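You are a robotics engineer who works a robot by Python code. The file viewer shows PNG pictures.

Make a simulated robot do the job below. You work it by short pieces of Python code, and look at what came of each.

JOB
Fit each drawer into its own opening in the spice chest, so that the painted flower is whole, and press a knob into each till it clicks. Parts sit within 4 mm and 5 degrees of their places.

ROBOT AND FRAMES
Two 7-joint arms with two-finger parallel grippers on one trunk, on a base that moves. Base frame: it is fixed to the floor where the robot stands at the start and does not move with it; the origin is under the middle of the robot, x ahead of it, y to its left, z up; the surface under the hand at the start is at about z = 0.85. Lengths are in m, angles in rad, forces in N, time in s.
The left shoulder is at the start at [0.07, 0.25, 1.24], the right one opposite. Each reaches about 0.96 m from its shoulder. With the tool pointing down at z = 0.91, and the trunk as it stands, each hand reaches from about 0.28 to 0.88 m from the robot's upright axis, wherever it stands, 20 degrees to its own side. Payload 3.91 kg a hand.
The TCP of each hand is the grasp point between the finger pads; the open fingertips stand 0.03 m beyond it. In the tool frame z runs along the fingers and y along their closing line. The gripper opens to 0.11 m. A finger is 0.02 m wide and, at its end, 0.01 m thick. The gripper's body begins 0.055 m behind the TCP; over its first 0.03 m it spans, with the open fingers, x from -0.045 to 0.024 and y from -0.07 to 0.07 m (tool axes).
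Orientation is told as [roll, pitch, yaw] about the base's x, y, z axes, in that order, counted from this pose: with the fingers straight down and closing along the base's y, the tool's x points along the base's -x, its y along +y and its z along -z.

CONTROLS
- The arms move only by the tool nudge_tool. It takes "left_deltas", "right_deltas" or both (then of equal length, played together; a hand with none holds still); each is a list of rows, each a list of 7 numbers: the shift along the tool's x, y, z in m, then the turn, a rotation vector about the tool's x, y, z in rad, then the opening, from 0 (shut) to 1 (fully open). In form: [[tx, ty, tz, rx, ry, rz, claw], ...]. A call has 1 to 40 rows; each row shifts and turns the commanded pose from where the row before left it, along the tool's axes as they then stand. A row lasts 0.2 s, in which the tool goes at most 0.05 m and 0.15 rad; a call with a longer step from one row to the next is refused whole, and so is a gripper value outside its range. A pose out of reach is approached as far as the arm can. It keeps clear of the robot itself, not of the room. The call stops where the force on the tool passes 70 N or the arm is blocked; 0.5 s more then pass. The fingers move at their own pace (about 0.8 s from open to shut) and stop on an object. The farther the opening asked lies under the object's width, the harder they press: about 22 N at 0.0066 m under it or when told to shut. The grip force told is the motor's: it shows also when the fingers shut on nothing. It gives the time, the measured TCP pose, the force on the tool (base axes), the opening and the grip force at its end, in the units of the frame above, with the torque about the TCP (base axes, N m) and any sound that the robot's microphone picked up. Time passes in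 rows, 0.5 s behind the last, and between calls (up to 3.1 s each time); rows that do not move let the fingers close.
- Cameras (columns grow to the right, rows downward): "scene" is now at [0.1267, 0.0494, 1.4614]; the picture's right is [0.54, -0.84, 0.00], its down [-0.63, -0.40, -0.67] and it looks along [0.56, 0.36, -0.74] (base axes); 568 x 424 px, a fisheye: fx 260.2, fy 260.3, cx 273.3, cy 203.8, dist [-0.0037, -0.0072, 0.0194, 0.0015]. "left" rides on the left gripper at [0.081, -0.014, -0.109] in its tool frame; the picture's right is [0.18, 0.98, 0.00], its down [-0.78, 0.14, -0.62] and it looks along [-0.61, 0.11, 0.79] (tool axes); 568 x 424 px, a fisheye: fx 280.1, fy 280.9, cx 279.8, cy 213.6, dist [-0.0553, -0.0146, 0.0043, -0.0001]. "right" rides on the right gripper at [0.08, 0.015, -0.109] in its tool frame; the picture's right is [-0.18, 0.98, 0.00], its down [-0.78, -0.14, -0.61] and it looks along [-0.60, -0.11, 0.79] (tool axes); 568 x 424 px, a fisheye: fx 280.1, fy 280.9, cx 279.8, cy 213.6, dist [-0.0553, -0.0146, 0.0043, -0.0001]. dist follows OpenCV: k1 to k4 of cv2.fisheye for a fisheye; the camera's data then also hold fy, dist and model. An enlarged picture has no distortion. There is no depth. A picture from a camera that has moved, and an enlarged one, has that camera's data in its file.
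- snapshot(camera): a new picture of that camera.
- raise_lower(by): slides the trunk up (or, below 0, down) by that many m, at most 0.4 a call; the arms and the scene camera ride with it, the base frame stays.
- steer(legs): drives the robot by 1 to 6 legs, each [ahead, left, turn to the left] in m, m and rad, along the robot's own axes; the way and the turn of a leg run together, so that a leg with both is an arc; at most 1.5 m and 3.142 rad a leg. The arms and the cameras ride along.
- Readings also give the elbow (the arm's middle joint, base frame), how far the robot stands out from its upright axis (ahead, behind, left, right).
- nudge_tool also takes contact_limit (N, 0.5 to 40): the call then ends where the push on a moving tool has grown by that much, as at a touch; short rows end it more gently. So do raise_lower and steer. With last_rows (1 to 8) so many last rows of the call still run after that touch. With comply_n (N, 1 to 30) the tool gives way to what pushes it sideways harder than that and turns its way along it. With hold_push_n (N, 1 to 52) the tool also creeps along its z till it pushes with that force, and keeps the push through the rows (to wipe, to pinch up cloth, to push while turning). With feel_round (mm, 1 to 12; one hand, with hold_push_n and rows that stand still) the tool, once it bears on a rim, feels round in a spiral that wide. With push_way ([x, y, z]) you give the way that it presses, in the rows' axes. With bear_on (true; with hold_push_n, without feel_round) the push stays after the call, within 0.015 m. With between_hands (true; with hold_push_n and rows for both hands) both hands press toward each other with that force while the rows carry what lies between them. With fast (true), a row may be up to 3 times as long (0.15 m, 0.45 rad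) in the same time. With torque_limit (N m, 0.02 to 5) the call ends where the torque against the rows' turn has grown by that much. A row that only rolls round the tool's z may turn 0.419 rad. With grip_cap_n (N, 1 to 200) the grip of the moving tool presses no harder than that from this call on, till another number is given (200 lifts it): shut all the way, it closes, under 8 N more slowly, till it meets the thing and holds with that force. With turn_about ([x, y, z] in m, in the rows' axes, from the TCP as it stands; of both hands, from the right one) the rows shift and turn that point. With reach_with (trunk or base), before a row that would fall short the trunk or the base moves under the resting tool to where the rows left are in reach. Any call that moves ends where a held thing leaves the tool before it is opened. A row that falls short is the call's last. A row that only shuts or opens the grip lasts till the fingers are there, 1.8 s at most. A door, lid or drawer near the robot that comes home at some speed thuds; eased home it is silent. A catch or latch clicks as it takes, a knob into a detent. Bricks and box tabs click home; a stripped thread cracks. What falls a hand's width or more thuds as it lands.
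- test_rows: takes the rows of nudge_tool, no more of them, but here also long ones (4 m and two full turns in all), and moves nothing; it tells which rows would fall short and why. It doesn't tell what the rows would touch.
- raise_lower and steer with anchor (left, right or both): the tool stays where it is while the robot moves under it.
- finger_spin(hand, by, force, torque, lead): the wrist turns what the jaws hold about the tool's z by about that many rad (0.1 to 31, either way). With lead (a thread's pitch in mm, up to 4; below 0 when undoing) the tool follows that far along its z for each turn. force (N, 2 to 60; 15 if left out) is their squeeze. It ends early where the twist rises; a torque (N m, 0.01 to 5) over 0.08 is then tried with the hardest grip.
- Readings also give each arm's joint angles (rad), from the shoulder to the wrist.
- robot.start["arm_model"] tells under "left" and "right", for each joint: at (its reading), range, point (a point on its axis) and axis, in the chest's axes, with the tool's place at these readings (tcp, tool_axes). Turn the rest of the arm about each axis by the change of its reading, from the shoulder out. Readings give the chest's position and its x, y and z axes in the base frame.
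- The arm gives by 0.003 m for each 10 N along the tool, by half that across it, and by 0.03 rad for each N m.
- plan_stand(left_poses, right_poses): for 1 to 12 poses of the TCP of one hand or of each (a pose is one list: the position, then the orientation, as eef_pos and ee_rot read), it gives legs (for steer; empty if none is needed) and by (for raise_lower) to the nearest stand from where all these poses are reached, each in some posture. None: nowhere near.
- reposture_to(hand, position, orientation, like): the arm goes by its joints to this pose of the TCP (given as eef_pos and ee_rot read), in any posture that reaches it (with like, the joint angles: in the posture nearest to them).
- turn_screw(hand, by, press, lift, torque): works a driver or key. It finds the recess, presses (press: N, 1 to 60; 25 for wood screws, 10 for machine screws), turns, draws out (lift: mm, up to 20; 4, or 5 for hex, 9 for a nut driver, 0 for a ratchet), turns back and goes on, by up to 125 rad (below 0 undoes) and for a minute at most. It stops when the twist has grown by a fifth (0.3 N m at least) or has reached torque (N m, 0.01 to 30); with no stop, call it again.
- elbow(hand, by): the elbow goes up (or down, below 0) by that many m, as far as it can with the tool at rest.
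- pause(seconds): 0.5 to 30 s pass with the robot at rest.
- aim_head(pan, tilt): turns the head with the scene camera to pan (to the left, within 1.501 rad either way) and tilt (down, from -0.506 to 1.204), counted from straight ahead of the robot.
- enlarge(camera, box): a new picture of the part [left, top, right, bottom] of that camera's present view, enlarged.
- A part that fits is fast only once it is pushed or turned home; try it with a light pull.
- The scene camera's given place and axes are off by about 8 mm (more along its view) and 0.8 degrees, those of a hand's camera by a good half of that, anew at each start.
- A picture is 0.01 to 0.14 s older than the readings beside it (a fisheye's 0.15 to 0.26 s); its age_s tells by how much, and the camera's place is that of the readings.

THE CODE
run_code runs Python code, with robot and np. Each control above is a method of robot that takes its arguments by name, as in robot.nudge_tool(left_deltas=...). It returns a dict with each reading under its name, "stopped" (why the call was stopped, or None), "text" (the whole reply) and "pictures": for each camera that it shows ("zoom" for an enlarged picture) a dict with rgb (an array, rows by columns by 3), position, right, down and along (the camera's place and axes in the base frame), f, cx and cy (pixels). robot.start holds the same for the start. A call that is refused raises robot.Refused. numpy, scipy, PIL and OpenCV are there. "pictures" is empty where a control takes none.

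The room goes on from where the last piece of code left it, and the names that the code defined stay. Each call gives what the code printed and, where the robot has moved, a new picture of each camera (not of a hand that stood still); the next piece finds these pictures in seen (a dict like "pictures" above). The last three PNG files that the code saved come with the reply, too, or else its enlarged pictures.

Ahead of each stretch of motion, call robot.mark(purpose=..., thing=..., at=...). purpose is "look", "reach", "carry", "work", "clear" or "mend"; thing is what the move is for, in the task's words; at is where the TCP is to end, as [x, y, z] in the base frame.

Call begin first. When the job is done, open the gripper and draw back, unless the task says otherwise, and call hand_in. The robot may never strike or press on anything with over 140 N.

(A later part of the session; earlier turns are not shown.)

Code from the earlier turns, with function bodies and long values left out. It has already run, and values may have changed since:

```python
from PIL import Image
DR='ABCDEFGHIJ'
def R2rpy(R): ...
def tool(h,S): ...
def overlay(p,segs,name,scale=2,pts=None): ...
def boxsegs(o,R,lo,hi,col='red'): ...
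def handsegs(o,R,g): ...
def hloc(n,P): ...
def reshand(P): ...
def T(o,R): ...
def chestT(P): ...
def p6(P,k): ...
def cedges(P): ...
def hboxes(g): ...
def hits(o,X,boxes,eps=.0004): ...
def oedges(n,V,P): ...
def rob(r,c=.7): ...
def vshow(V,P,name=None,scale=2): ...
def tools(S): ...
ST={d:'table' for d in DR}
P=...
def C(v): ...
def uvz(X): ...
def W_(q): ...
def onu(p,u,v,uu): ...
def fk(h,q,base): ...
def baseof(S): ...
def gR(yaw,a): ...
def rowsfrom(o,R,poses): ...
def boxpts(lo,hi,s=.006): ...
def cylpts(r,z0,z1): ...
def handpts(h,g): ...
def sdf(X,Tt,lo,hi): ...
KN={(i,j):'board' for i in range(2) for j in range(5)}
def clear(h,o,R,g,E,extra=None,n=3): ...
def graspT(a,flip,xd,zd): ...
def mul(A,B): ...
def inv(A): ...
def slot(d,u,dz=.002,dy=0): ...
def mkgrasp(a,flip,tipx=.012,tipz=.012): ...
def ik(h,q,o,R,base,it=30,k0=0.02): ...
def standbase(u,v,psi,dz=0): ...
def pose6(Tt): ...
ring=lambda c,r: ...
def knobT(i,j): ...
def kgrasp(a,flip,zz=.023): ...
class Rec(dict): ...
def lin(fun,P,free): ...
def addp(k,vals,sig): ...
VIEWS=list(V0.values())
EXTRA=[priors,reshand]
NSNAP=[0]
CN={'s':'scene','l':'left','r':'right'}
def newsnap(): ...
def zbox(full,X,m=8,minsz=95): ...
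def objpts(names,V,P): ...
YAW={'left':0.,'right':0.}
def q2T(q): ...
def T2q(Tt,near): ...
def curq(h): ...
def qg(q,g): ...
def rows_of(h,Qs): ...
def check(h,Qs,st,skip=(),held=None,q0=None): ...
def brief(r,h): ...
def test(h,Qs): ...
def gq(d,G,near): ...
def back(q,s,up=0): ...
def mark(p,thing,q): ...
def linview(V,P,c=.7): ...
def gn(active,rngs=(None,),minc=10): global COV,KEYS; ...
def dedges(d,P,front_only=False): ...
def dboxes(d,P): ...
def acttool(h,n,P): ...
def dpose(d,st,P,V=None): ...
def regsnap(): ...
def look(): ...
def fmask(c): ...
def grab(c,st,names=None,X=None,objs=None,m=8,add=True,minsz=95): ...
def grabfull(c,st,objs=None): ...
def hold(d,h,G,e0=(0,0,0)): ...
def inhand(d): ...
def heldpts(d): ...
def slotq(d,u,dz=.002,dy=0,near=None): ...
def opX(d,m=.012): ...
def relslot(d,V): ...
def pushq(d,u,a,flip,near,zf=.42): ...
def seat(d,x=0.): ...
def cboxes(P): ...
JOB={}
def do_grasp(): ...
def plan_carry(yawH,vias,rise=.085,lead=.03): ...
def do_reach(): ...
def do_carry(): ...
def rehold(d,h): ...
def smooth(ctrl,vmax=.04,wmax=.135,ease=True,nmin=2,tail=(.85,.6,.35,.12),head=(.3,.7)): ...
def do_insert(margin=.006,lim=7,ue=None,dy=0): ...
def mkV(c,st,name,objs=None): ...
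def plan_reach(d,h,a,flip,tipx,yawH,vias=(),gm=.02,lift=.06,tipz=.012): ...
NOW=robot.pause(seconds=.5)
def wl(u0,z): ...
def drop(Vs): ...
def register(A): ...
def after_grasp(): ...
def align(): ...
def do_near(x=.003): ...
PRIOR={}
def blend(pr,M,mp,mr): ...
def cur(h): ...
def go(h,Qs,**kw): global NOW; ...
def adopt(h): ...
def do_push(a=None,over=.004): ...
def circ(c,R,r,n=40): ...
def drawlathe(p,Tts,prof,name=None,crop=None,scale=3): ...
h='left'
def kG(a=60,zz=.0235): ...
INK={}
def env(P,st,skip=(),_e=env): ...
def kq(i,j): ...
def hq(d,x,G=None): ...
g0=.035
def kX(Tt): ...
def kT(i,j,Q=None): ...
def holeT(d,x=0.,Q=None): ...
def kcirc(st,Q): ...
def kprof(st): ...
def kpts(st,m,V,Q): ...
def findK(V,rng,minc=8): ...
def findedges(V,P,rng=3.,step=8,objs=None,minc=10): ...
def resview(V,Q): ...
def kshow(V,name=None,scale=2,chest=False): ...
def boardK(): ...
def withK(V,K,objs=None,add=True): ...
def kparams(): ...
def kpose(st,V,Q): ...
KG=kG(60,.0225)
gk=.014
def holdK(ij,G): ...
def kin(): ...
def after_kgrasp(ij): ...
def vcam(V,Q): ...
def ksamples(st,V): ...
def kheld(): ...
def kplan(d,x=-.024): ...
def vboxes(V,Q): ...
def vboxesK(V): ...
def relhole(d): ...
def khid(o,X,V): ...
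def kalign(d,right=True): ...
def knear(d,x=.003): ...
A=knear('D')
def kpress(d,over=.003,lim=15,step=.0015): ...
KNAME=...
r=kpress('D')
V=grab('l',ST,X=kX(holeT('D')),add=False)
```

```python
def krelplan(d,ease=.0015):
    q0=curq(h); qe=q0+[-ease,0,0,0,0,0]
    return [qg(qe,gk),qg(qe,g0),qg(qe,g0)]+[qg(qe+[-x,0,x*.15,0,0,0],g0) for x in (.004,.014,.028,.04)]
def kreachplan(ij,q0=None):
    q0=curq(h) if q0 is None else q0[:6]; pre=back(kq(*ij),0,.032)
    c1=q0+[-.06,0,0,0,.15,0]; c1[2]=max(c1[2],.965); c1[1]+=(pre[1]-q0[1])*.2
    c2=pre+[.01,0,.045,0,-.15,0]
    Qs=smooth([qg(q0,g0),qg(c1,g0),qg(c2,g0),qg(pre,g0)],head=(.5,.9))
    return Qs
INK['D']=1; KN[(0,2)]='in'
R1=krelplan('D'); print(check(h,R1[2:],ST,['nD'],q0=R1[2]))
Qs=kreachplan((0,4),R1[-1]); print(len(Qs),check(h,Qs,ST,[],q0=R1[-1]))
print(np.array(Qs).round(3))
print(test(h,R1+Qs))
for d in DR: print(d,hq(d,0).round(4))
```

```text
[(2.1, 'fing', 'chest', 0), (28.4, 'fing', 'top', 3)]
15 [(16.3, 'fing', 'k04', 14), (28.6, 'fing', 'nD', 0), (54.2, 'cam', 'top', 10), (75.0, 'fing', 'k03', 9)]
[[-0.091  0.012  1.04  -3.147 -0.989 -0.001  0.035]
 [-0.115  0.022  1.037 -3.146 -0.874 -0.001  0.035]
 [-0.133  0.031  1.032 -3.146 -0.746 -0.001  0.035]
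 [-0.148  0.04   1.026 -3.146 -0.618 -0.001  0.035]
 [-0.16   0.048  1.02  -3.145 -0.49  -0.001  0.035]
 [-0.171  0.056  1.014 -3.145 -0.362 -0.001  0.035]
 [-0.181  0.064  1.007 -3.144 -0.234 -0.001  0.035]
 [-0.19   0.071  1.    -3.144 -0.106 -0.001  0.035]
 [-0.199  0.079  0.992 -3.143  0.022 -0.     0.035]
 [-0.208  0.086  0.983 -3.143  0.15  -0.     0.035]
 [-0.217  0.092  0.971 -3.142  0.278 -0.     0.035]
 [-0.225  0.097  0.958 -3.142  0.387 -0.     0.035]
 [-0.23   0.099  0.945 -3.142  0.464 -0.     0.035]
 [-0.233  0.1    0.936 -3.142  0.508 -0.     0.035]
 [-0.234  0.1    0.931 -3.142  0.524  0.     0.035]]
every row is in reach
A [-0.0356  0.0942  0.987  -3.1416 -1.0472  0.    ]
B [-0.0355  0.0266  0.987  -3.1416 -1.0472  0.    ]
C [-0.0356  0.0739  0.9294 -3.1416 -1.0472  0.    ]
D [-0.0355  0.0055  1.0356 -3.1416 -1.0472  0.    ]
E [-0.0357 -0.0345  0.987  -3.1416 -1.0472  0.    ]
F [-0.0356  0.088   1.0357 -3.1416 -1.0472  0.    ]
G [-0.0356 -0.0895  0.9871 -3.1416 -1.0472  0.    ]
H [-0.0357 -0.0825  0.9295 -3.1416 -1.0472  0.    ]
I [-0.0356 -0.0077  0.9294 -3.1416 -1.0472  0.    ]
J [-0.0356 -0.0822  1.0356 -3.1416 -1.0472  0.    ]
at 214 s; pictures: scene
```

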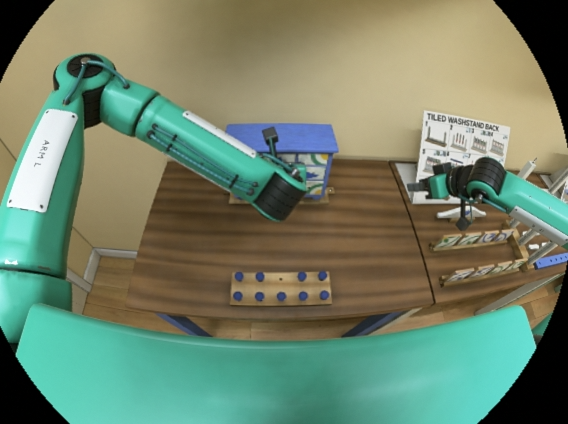

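```python
def krelease(d,ease=.0015):
    R1=krelplan(d,ease); mark('clear',KNAME[d],R1[-1]); return go(h,R1)
def kreach(ij,d):
    Qs=kreachplan(ij); c=check(h,Qs,ST,[]); print(c); assert c[0][0]>10
    mark('reach',KNAME[d],kq(*ij)); go(h,Qs+Qs[-1:]*2); look(); JOB['ij']=ij
    K=boardK(); A=[withK(grab('l',ST,X=kX(kT(*ij))),K,['none']),withK(grabfull('l',ST),K,['none']),withK(grab('s',ST,X=kX(kT(*ij))),K,['none'])]
    for V in A: V['nopeg']=1
    print(register(A)); adopt(h); return A
krelease('D'); A=kreach((0,4),'C')
kshow(A[0],'a0'); kshow(A[1],'a1')
Image.fromarray(robot.enlarge(camera='right',box=[370,70,540,240])['pictures']['zoom']['rgb']).save('/tmp/r.png')
```

```text
t 216.2 stop  | uvz [-0.0713  0.0075  1.0399] ypr [-180.1  -59.8   -0. ] gap 0.0347 grip 0.1 F [-0.5  0.2 -0.5] q [ 1.84  0.16 -2.12  2.14  0.59 -1.56 -0.92] []
   err mm [ 2.   1.9 -1.3] deg [0.21 0.08 0.08]
[(16.3, 'fing', 'k04', 14), (28.3, 'fing', 'nD', 0), (54.2, 'cam', 'top', 10), (75.0, 'fing', 'k03', 9)]
t 219.6 stop  | uvz [-0.2339  0.1006  0.9315] ypr [-179.7   30.    -0.2] gap 0.0347 grip 0.1 F [-0.2  0.7 -0.7] q [ 1.54  0.53 -1.94  2.    1.93 -1.31 -1.78] []
   err mm [0.  0.4 0. ] deg [ 0.26  0.02 -0.23]
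[('l:X', 207, 0.59), ('l:full', 341, 0.29), ('s:X', 277, 0.21)]
actual-reading [ 1.9 -0.4 -0.4 -0.7 -0.9  2.4]  actual-aim [ 2.   0.  -0.3  3.9 -0.5 -1.6]
Traceback (most recent call last):
  File "code99", line 10, in <module>
    kshow(A[0],'a0'); kshow(A[1],'a1')
    ~~~~~^^^^^^^^^^^
  File "code88", line 89, in kshow
    if name: im.save(name)
             ~~~~~~~^^^^^^
ValueError: unknown file extension:
at 220 s; pictures: scene, left, 538_zoom.png, 539_zoom.png
```

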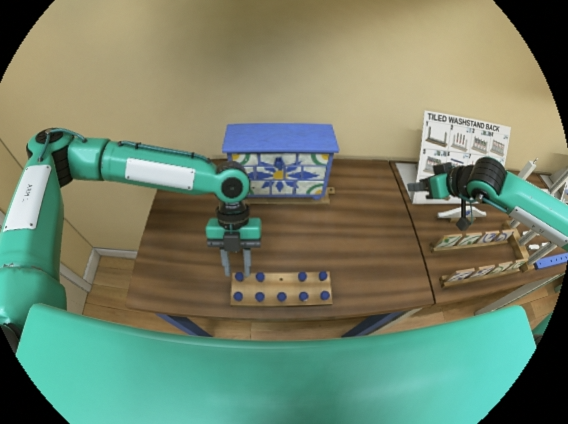

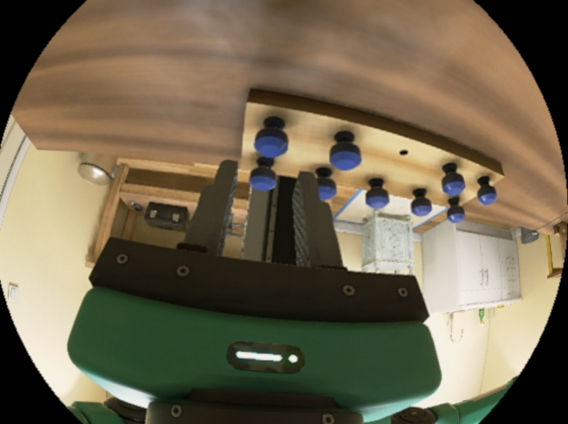

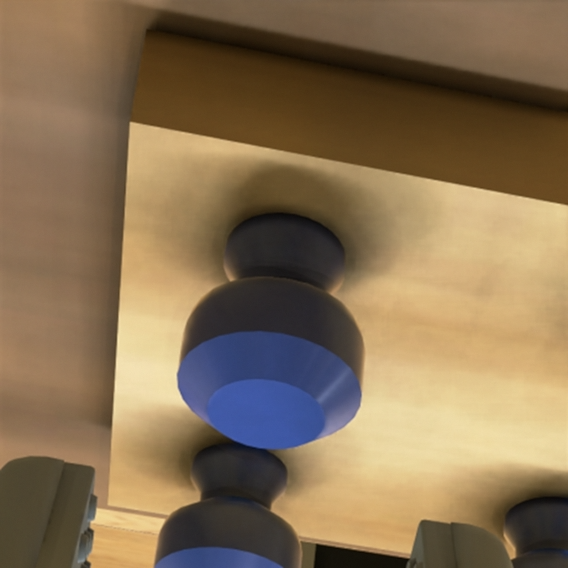

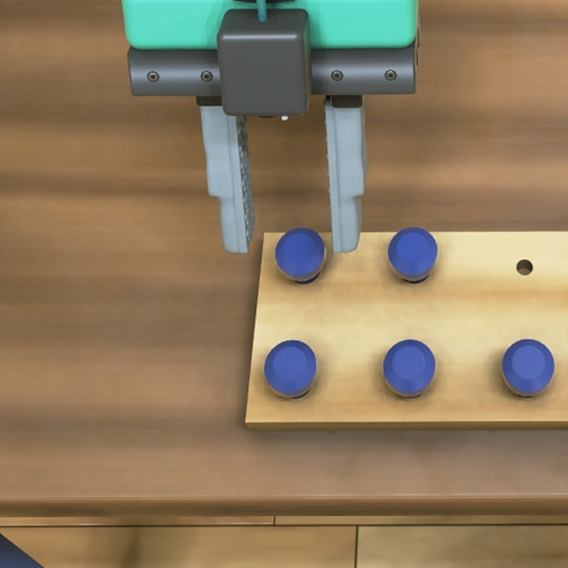

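```python
A=VIEWS[-3:]
kshow(A[0],'/tmp/a0.png')
Image.fromarray(robot.enlarge(camera='right',box=[370,70,540,240])['pictures']['zoom']['rgb']).save('/tmp/r.png')
Image.fromarray(robot.enlarge(camera='scene',box=[215,105,345,235])['pictures']['zoom']['rgb']).save('/tmp/s.png')
print(curq(h),kq(0,4))
```

```text
[-0.2326  0.1002  0.9312 -3.1401  0.5234 -0.0006] [-0.234   0.1003  0.8994 -3.1416  0.5236  0.    ]
at 220 s; pictures: a0.png, r.png, s.png
```

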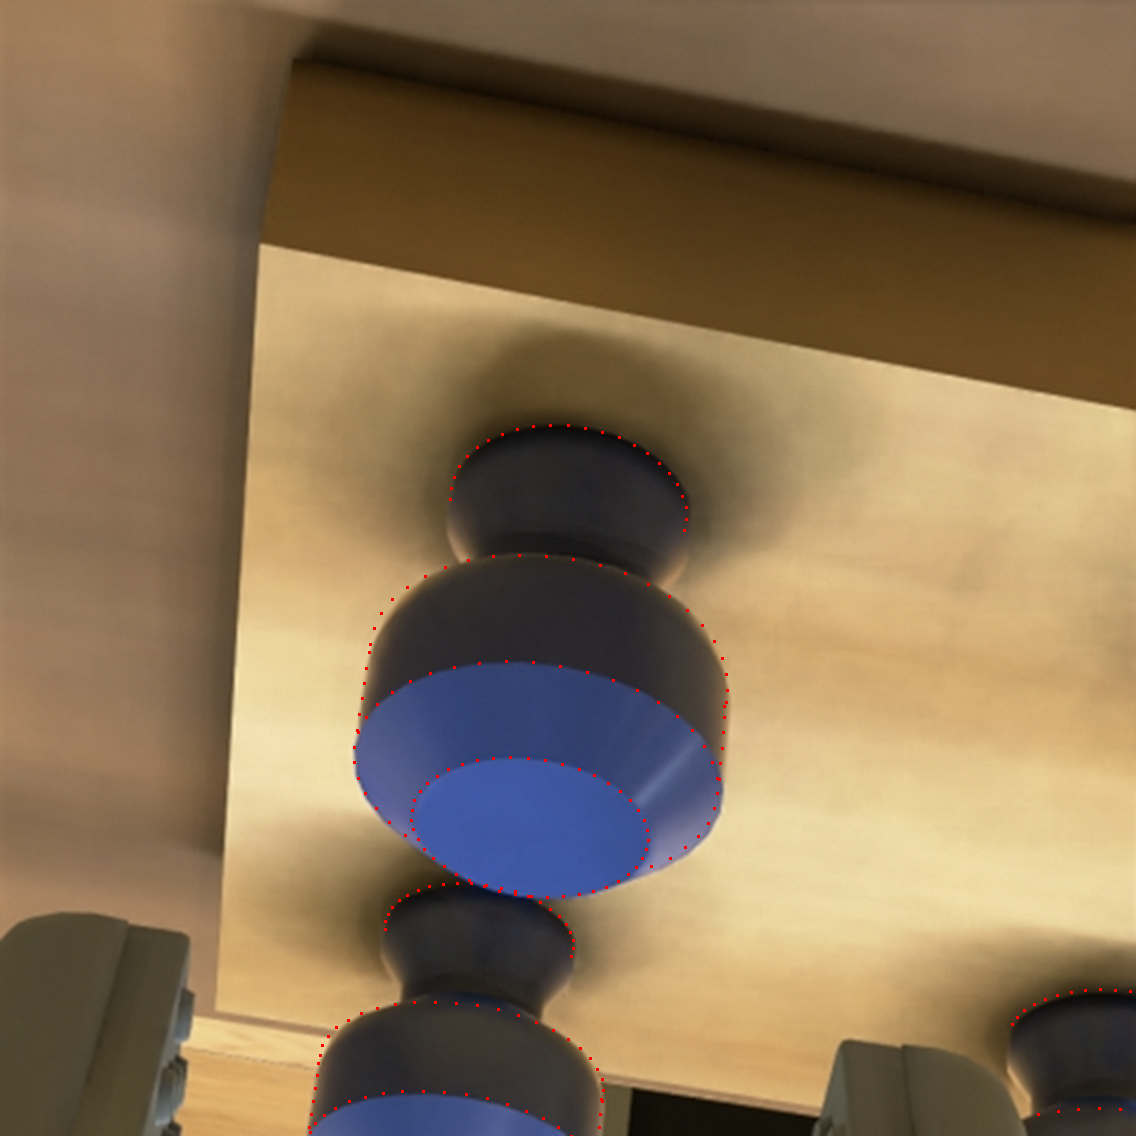

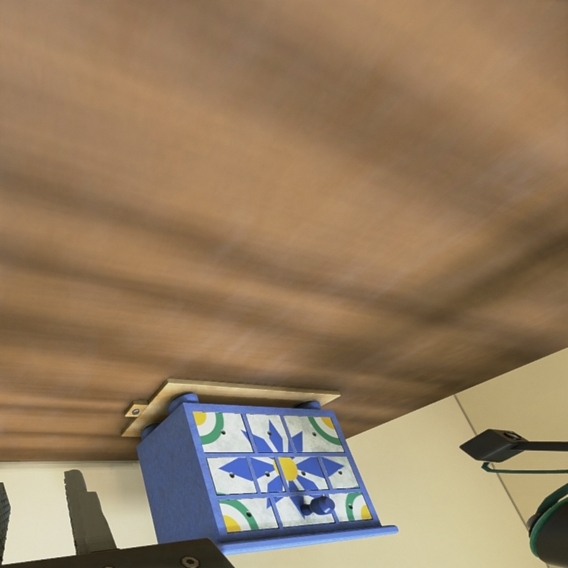

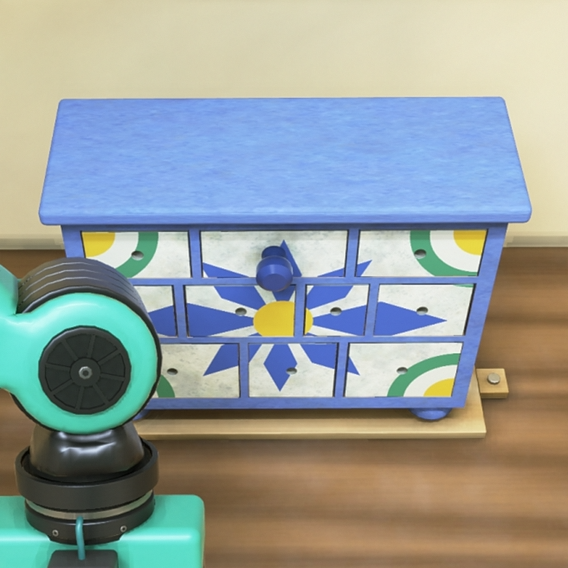

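```python
def after_kgrasp(ij):
    ks=holdK(ij,KG); look(); K=boardK()+[ks]
    def onboard(Q,ks=ks,V=dict(n=NSNAP[0]),ij=ij):
        o,R=mul(inv(kT(*ij,Q)),dpose(None,ks,Q,V)); return [o[0]/.0002,o[1]/.001,o[2]/.0005,R[1,0]/.02,R[2,0]/.015]
    EXTRA.append(onboard)
    A=[withK(grab('l',ST,X=kX(kT(*ij))),K,['none']),withK(grabfull('l',ST),K,['none']),withK(grab('s',ST,X=kX(kT(*ij))),K,['none'])]
    for V in A: V['nopeg']=1
    print(register(A)); adopt('left'); print('in hand',(p6(P,ks[2])*1e3).round(1)); return A
def kgrasp_(ij):
    qk=kq(*ij); Qs=smooth([qg(curq(h),g0),qg(back(qk,0,.018),g0),qg(qk,g0)],.012); r=go(h,Qs+[qg(qk,gk)]*3)
    assert .019<r[h+'_finger_gap']<.023
    return after_kgrasp(ij)
A=kgrasp_((0,4)); kshow(A[0],'/tmp/a0.png'); kplan('C',-.017); print(test(h,JOB['Qs']))
```

```text
t 221.9 stop  | uvz [-0.2351  0.1004  0.9006] ypr [-179.9   29.9    0.2] gap 0.0209 grip 22.0 F [ 0.5 -0.6  0.2] q [ 1.5   0.52 -1.97  1.97  1.87 -1.26 -1.8 ] []
   err mm [-1.   0.2  1.2] deg [ 0.1  -0.09  0.17]
[('l:X', 138, 0.62), ('l:full', 313, 0.28), ('s:X', 260, 0.22)]
actual-reading [ 0.7  0.8 -1.5  1.5 -0.5 -2.7]  actual-aim [-0.3  0.9 -0.3  3.2 -2.1  0.3]
in hand [-0.7 -0.  -0.   0.  -7.4 -0.3]
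19 [(4.6, 'held', 'chest', 16), (9.8, 'held', 'board', 0), (30.7, 'fing', 'k03', 2), (38.4, 'held', 'k03', 2)]
every row is in reach
at 222 s; pictures: scene, left, a0.png
```

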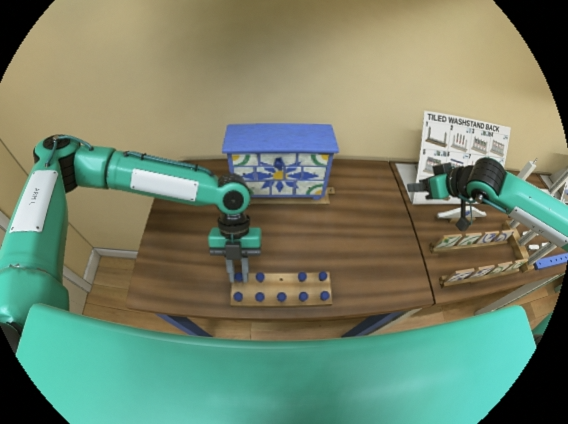

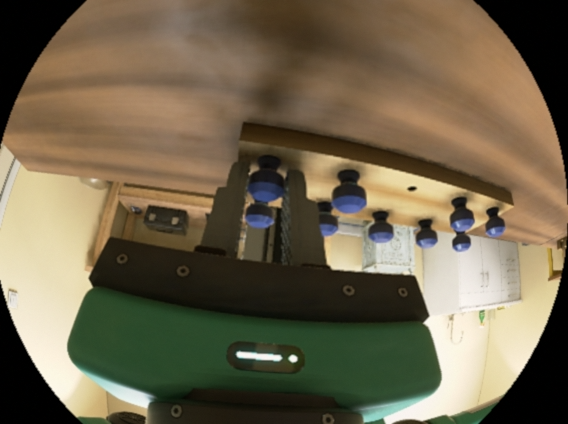

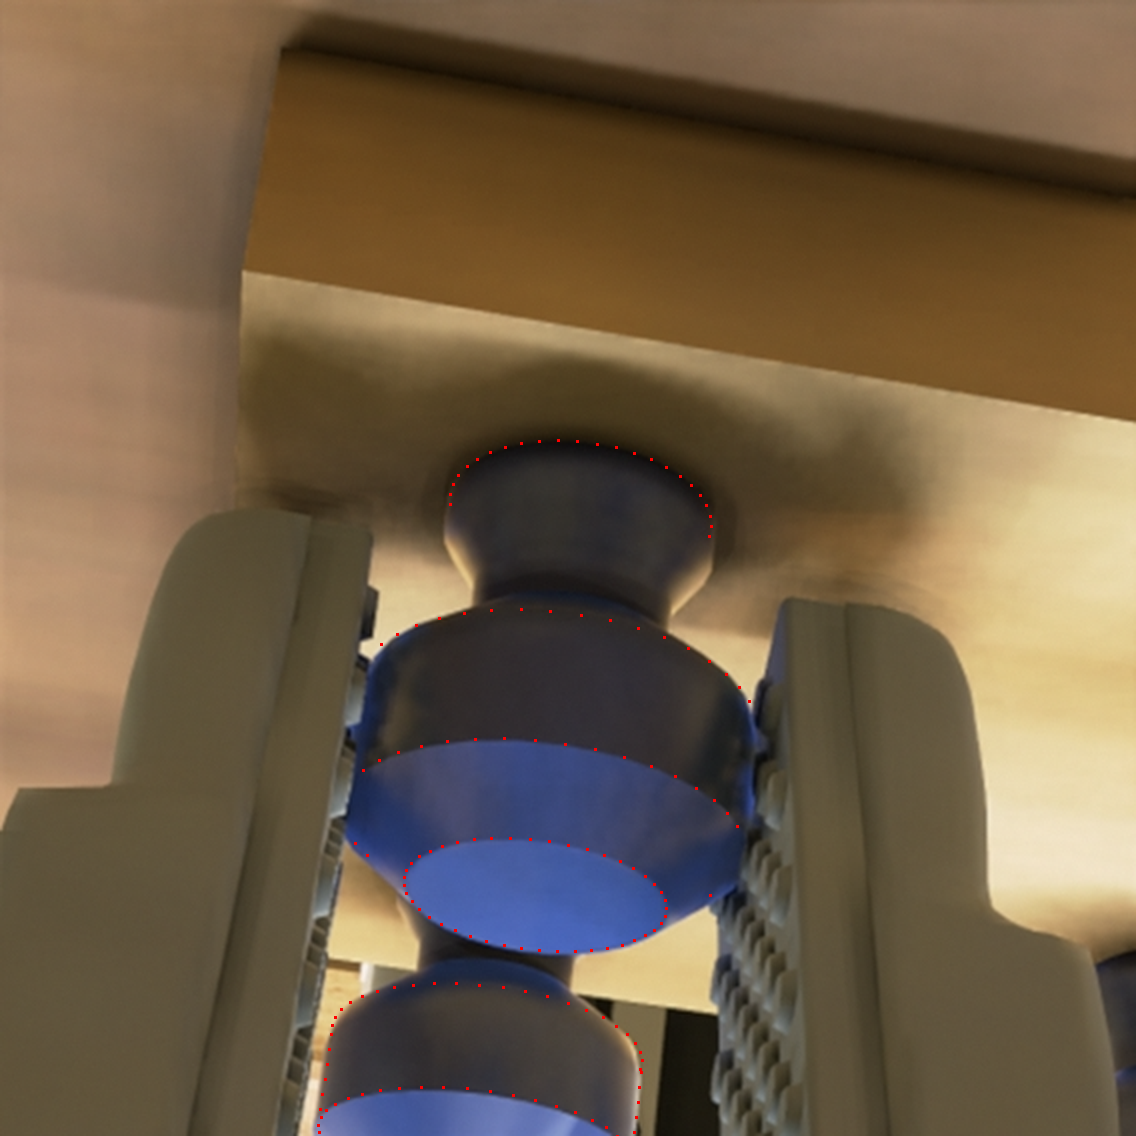

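```python
def kcarry(d):
    mark('carry',KNAME[d],hq(d,0,inv(kin()))); r=go(h,JOB['Qs']+JOB['Qs'][-1:]*2); assert not r['stopped']; return kalign(d)
A=kcarry('C'); kshow(A[0],'/tmp/a0.png'); kshow(A[3],'/tmp/a3.png')
```

```text
t 226.2 stop  | uvz [-0.0534  0.0742  0.9293] ypr [-180.   -59.4   -0.1] gap 0.0209 grip 21.5 F [-0.7  0.9  0.5] q [ 1.57  0.33 -2.23  2.07  0.24 -1.5  -0.94] []
   err mm [-1.5  0.3 -0.4] deg [-0.04  0.16 -0.11]
[('l:X', 135, 0.47), ('l:full', 404, 0.41), ('l:X', 395, 0.26), ('r:X', 184, 0.25)]
actual-reading [ 0.9 -0.1  0.7  1.1  1.1  2.9]  actual-aim [-0.6  0.2  0.3  0.3  3.9  0.9]
in hand [-0.7 -0.   0.1  0.  -8.6  0.6]
tip [-10.2    0.23   0.3 ] dir yaw,pitch [ 0.02 -0.15] drawer cx,cy 0.45 -0.02
at 226 s; pictures: scene, left, a0.png, a3.png
```

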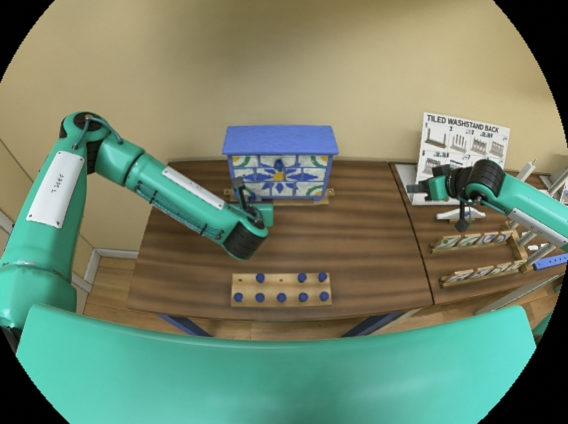

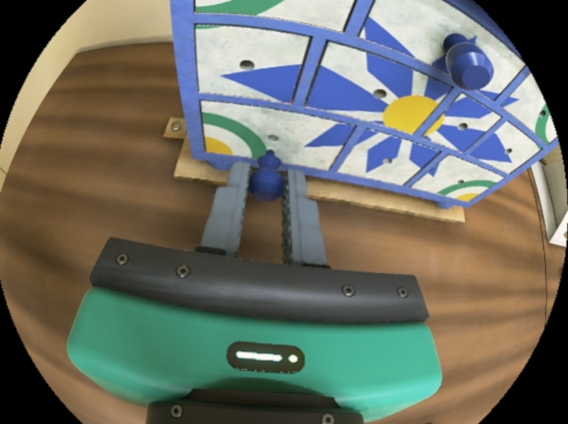

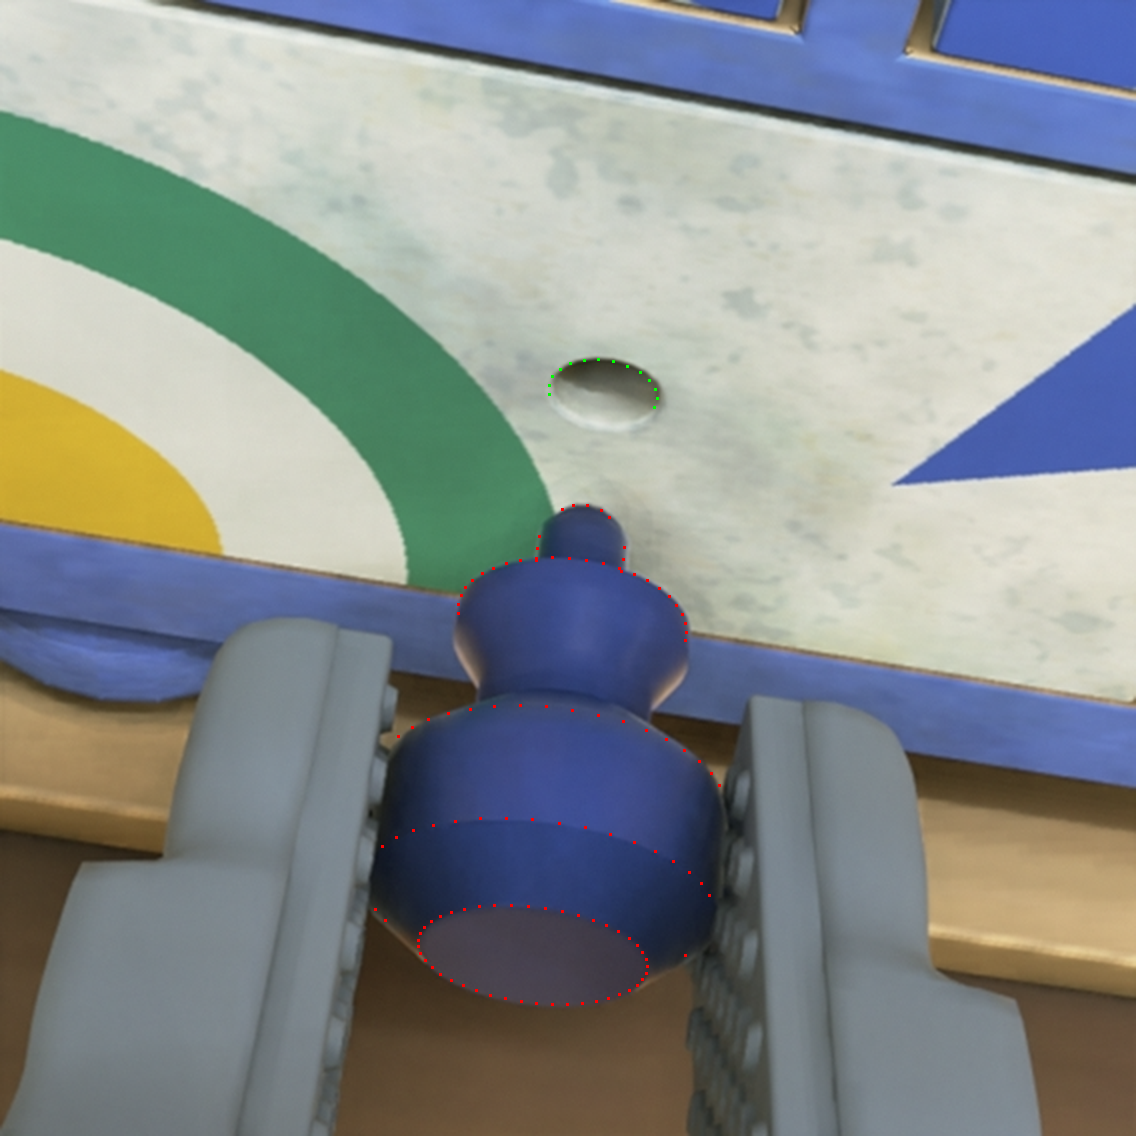

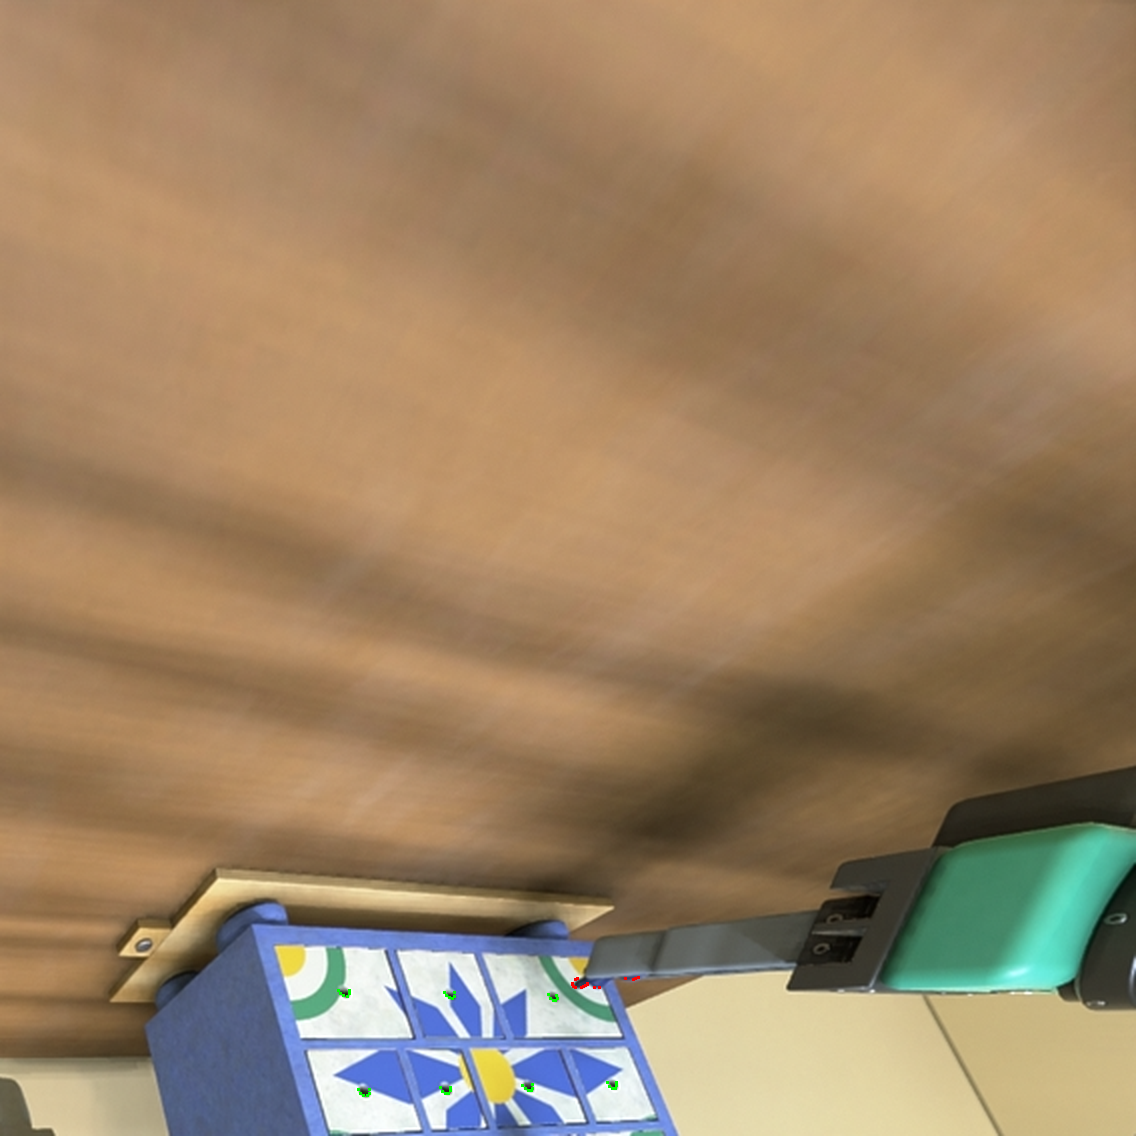

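```python
def kpress(d,over=.003,lim=15,step=.0017):
    G=inv(kin()); q0=curq(h); x0=mul(inv(holeT(d)),mul(cur(h),kin()))[0][0]; xe=-P['kpl']-.001
    xs=np.r_[np.linspace(x0,xe,max(1,int(np.ceil((xe-x0)/.003)))+1)[1:] if xe>x0+.001 else [],np.linspace(max(xe,x0),over,max(2,int(np.ceil((over-max(xe,x0))/step)))+1)[1:]]
    Qs=[qg(hq(d,x,G),gk) for x in xs]
    if len(Qs)>8: Qs[0][1:6]=q0[1:6]+(Qs[0][1:6]-q0[1:6])*.6
    mark('work',KNAME[d],hq(d,0,G)); r=go(h,Qs+Qs[-1:],contact_limit=lim)
    print('shoulder',(mul(inv(holeT(d)),mul(tool(h,r),kin()))[0]*1e3).round(1)); JOB['snap']='snap' in r['text'] or 'click' in r['text']
    look(); Xk=kX(holeT(d)); V=grab('l',ST,X=Xk,add=False); Image.fromarray(V['pic']['rgb']).save('/tmp/p.png'); return r
r=kpress('C')
```

```text
t 228.6 stop  | uvz [-0.0364  0.0739  0.9308] ypr [-180.   -59.2   -0.1] gap 0.0209 grip 22.0 F [-5.6 -0.1 -1.8] q [ 1.58  0.33 -2.22  2.03  0.25 -1.46 -0.96] ['heard: snap']
   err mm [-4.7 -0.   1.2] deg [ 0.    0.32 -0.11]
shoulder [-1.8  0.   1. ]
at 229 s; pictures: scene, left, p.png
```

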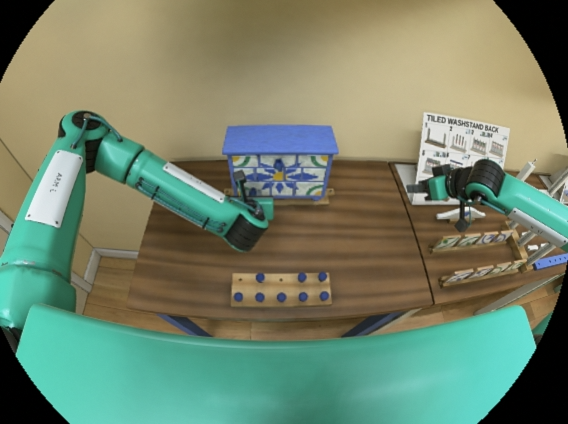

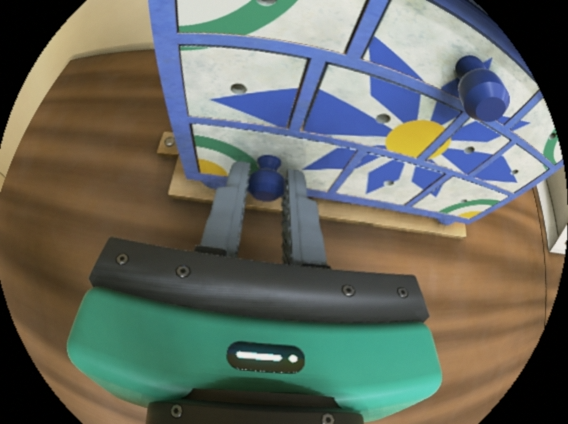

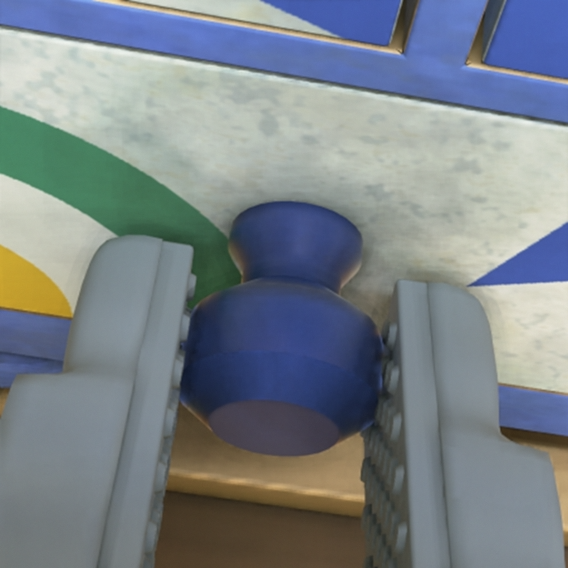

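```python
def kverify(d):
    ks=JOB['ks']; K=[ks]+[('hole',x) for x in DR if x not in INK and x!=d]
    Xk=np.r_[kX(dpose(None,ks,P,dict(n=NSNAP[0]))),kX(holeT(d))[4:]]
    A=[withK(grab('l',ST,X=Xk,m=4),K,['chest']),withK(grabfull('l',ST),[ks],['chest']),withK(grab('l',ST,X=opX(d,.03)),K,['chest']),withK(grab('r',ST,X=Xk),K,['chest'])]
    for V in A: V['ink']=list(INK); V['nopeg']=1
    print(register(A)); o,R=mul(inv(holeT(d)),dpose(None,ks,P,dict(n=NSNAP[0]))); print('shoulder seen',(o*1e3).round(2),np.degrees([R[1,0],R[2,0]]).round(2),'actual-aim',((T2q(acttool(h,NSNAP[0],P),YAW[h])-T2q(PRIOR[h][0],YAW[h]))*1e3).round(1)); return A
A=kverify('C'); kshow(A[0],'/tmp/a0.png'); print(curq(h),hq('C',0,inv(kin())))
```

```text
[('l:X', 97, 0.34), ('l:full', 392, 0.3), ('l:X', 365, 0.23), ('r:X', 169, 0.26)]
shoulder seen [-0.21 -0.56  0.48] [ 0.01 -0.16] actual-aim [-3.1 -0.5  0.6  1.   3.8  1.1]
[-0.0323  0.074   0.9298 -3.1423 -1.0377 -0.0003] [-0.0347  0.074   0.9297 -3.1425 -1.0376  0.    ]
at 229 s; pictures: a0.png
```

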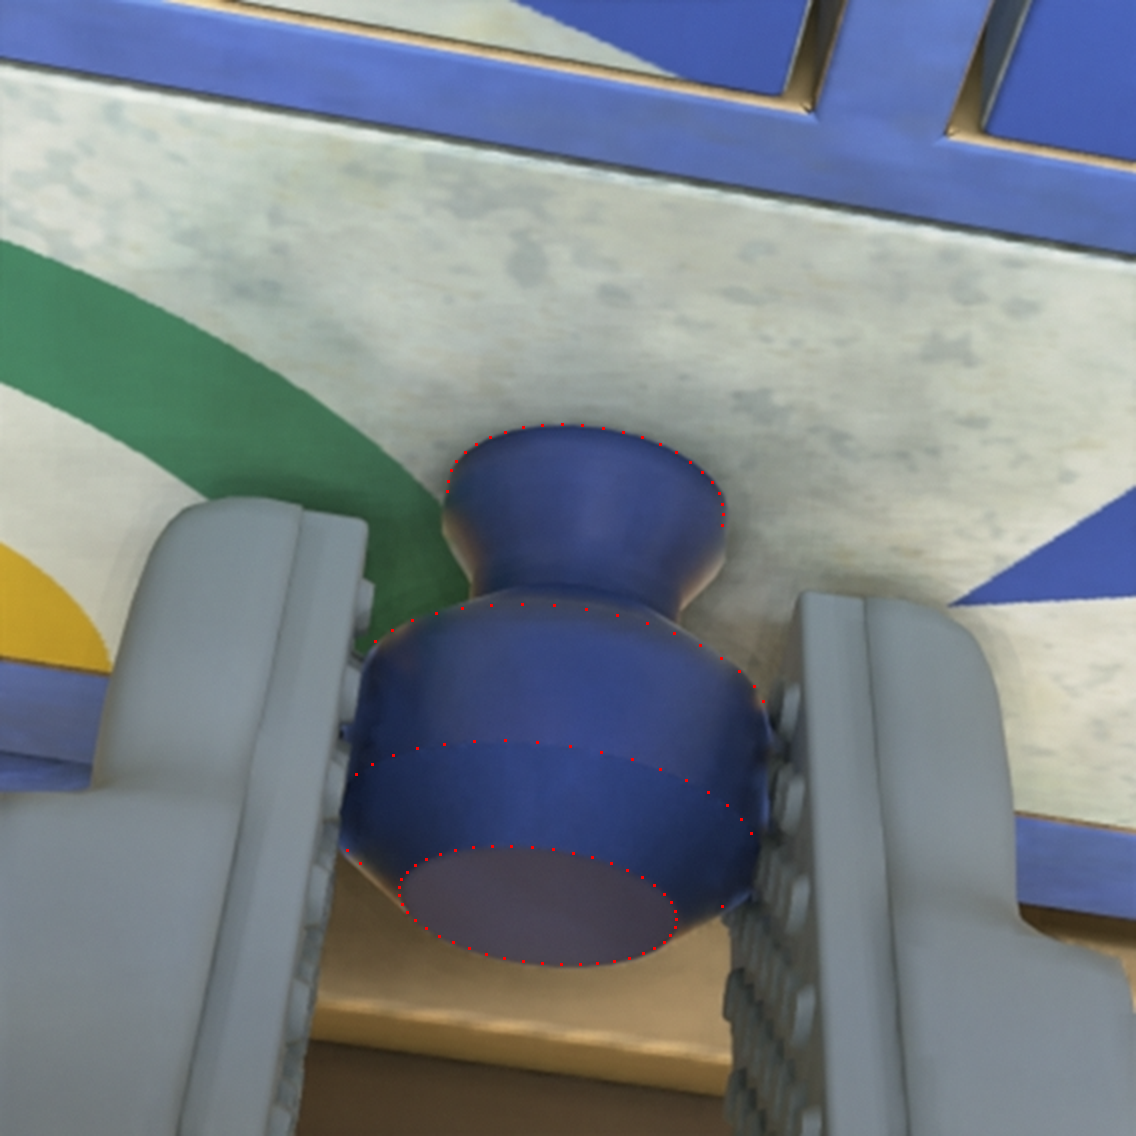

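```python
def kdone(d):
    assert JOB['snap']; INK[d]=1; KN[JOB['ij']]='in'; krelease(d,.002)
def kfetch(ij,d):
    A=kreach(ij,d); res=register(A); assert max(x[2] for x in res)<1.0 and res[0][1]>80
    e=curq(h)-back(kq(*ij),0,.032); assert np.abs(e[:3]).max()<.006
    kgrasp_(ij); c=kplan(d,-.017); assert c[0][0]>3 and all(x[0]>8 or x[1]=='held' for x in c)
    t=test(h,JOB['Qs']); assert t.startswith('every row is in reach'),t
    A=kcarry(d); kshow(A[0],'/tmp/a0.png'); return A
kdone('C'); A=kfetch((0,3),'I')
```

```text
t 230.7 stop  | uvz [-0.0748  0.0735  0.9342] ypr [-180.   -59.7   -0.1] gap 0.0346 grip 0.0 F [ 0.9 -0.   0.5] q [ 1.56  0.32 -2.22  2.12  0.23 -1.57 -0.94] []
   err mm [-0.5 -0.4 -1.6] deg [ 0.   -0.24 -0.1 ]
[(16.4, 'fing', 'k03', 14), (29.8, 'fing', 'nC', 0), (81.2, 'fing', 'table', 2)]
t 234.1 stop  | uvz [-0.2347  0.0508  0.9317] ypr [-180.    29.9   -0.1] gap 0.0346 grip 0.1 F [0.2 0.4 0.9] q [ 1.43  0.42 -1.82  1.93  1.87 -1.37 -1.7 ] []
   err mm [-0.5  0.6  0. ] deg [-0.04 -0.09 -0.06]
[('l:X', 203, 0.41), ('l:full', 303, 0.26), ('s:X', 338, 0.25)]
actual-reading [ 0.7 -0.3 -0.1 -1.4 -0.3  1.7]  actual-aim [ 0.2  0.3 -0.1 -2.1 -1.9  0.7]
t 236.3 stop  | uvz [-0.2344  0.0492  0.8999] ypr [-180.    30.    -0.2] gap 0.0208 grip 21.4 F [ 0.3 -0.5 -0.3] q [ 1.39  0.41 -1.86  1.89  1.83 -1.34 -1.72] []
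   err mm [-0.2 -1.1  0.3] deg [-0.04 -0.03 -0.23]
[('l:X', 118, 1.06), ('l:full', 260, 0.26), ('s:X', 321, 0.25)]
actual-reading [ 0.6  0.4 -0.7 -0.5 -0.1  2.6]  actual-aim [ 0.4 -0.7 -0.4 -1.2 -0.7 -1.4]
in hand [-1.1  0.2 -0.5 -0.  -5.5 13.6]
19 [(4.6, 'held', 'chest', 16), (10.4, 'held', 'board', 0), (49.1, 'cam', 'nD', 3), (50.0, 'cam', 'top', 4)]
t 240.6 stop  | uvz [-0.0537 -0.0087  0.9305] ypr [-180.7  -59.8    0.1] gap 0.0208 grip 21.8 F [-0.2  0.5 -0.7] q [ 1.58  0.11 -2.2   1.94  0.36 -1.53 -0.91] []
   err mm [-2.3 -1.3  0.3] deg [ 0.11 -0.08  0.11]
[('l:X', 190, 0.51), ('l:full', 429, 0.36), ('l:X', 376, 0.27), ('r:X', 381, 0.2)]
actual-reading [ 0.7  0.4  0.5  0.3 -0.5  0. ]  actual-aim [-1.6 -0.9  0.8  2.3 -1.9  1.9]
in hand [-1.2  0.3 -0.5  0.  -2.7 18.7]
tip [-11.1   -0.86   0.68] dir yaw,pitch [ 0.32 -0.06] drawer cx,cy 0.44 0.6
at 241 s; pictures: scene, left, a0.png
```

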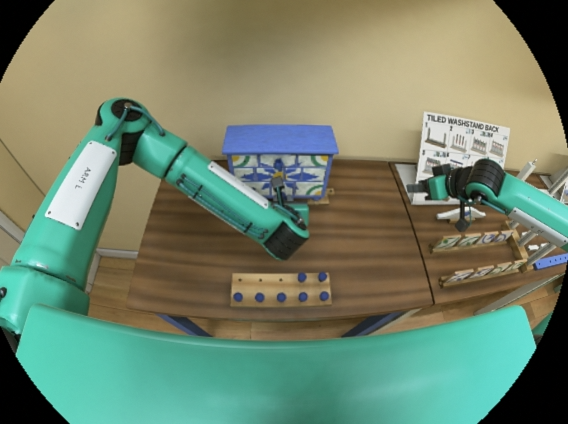

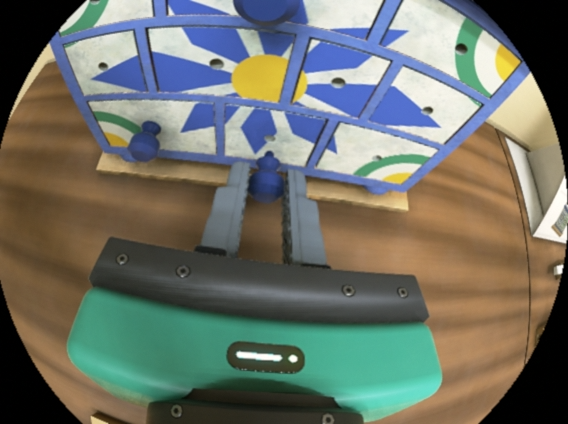

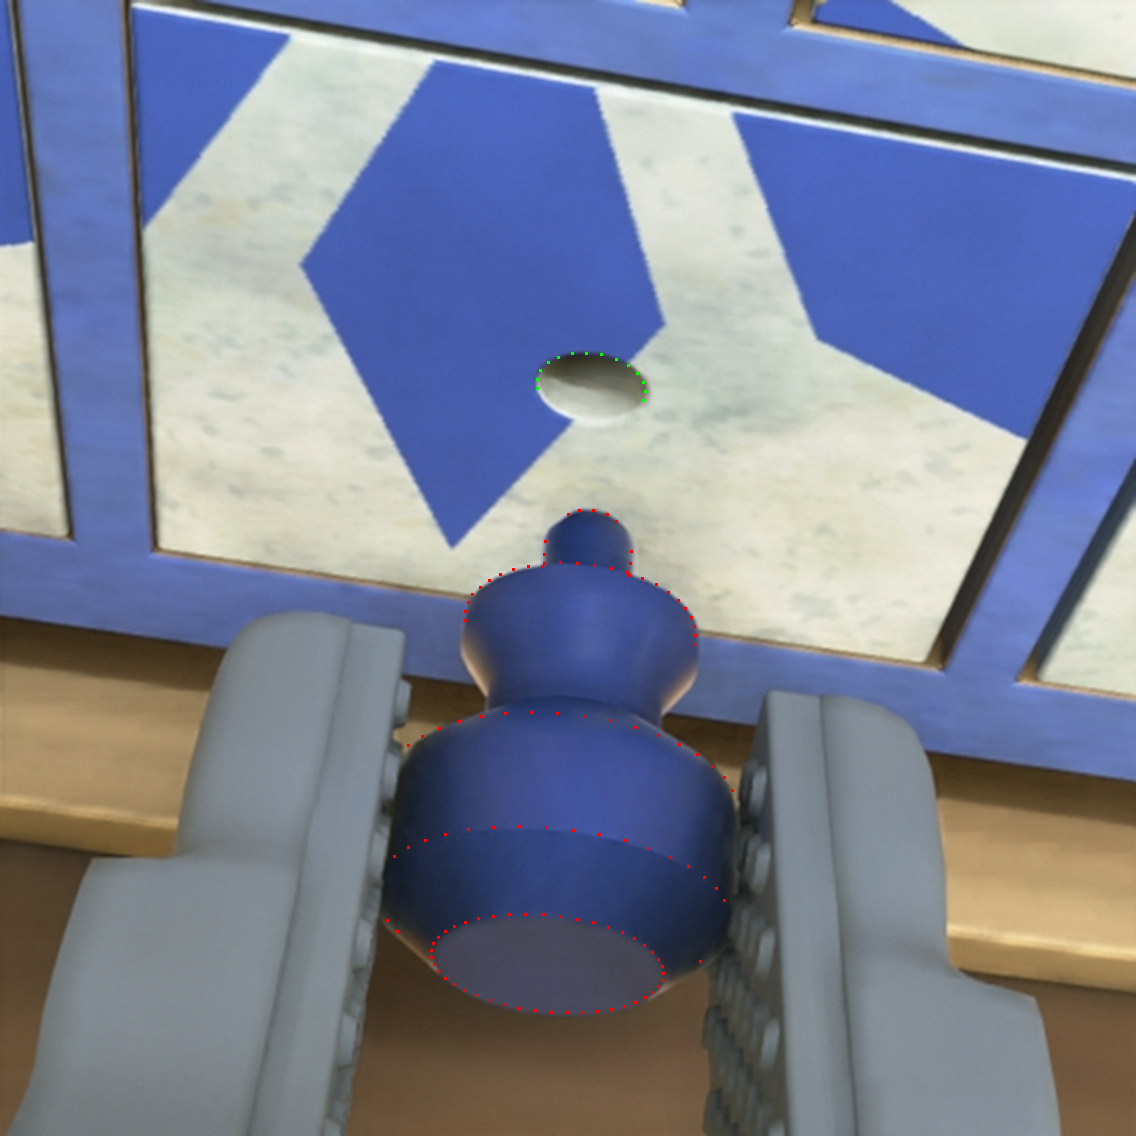

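```python
r=kpress('I',over=.0038); A=kverify('I')
```

```text
t 243.4 stop  | uvz [-0.0359 -0.0067  0.931 ] ypr [-181.1  -59.3    0. ] gap 0.0208 grip 21.9 F [-11.3   2.   -2.4] q [ 1.59  0.12 -2.21  1.9   0.37 -1.46 -0.93] ['heard: snap']
   err mm [-5.4  0.4  0.8] deg [-0.05  0.55 -0.  ]
shoulder [-1.7  0.4  0.4]
[('l:X', 104, 0.52), ('l:full', 439, 0.36), ('l:X', 334, 0.29), ('r:X', 382, 0.22)]
shoulder seen [-0.17  0.05  0.16] [-0.08 -0.27] actual-aim [-3.9  0.1  0.4 -3.3  5.5 -1.8]
at 243 s; pictures: scene, left, p.png
```

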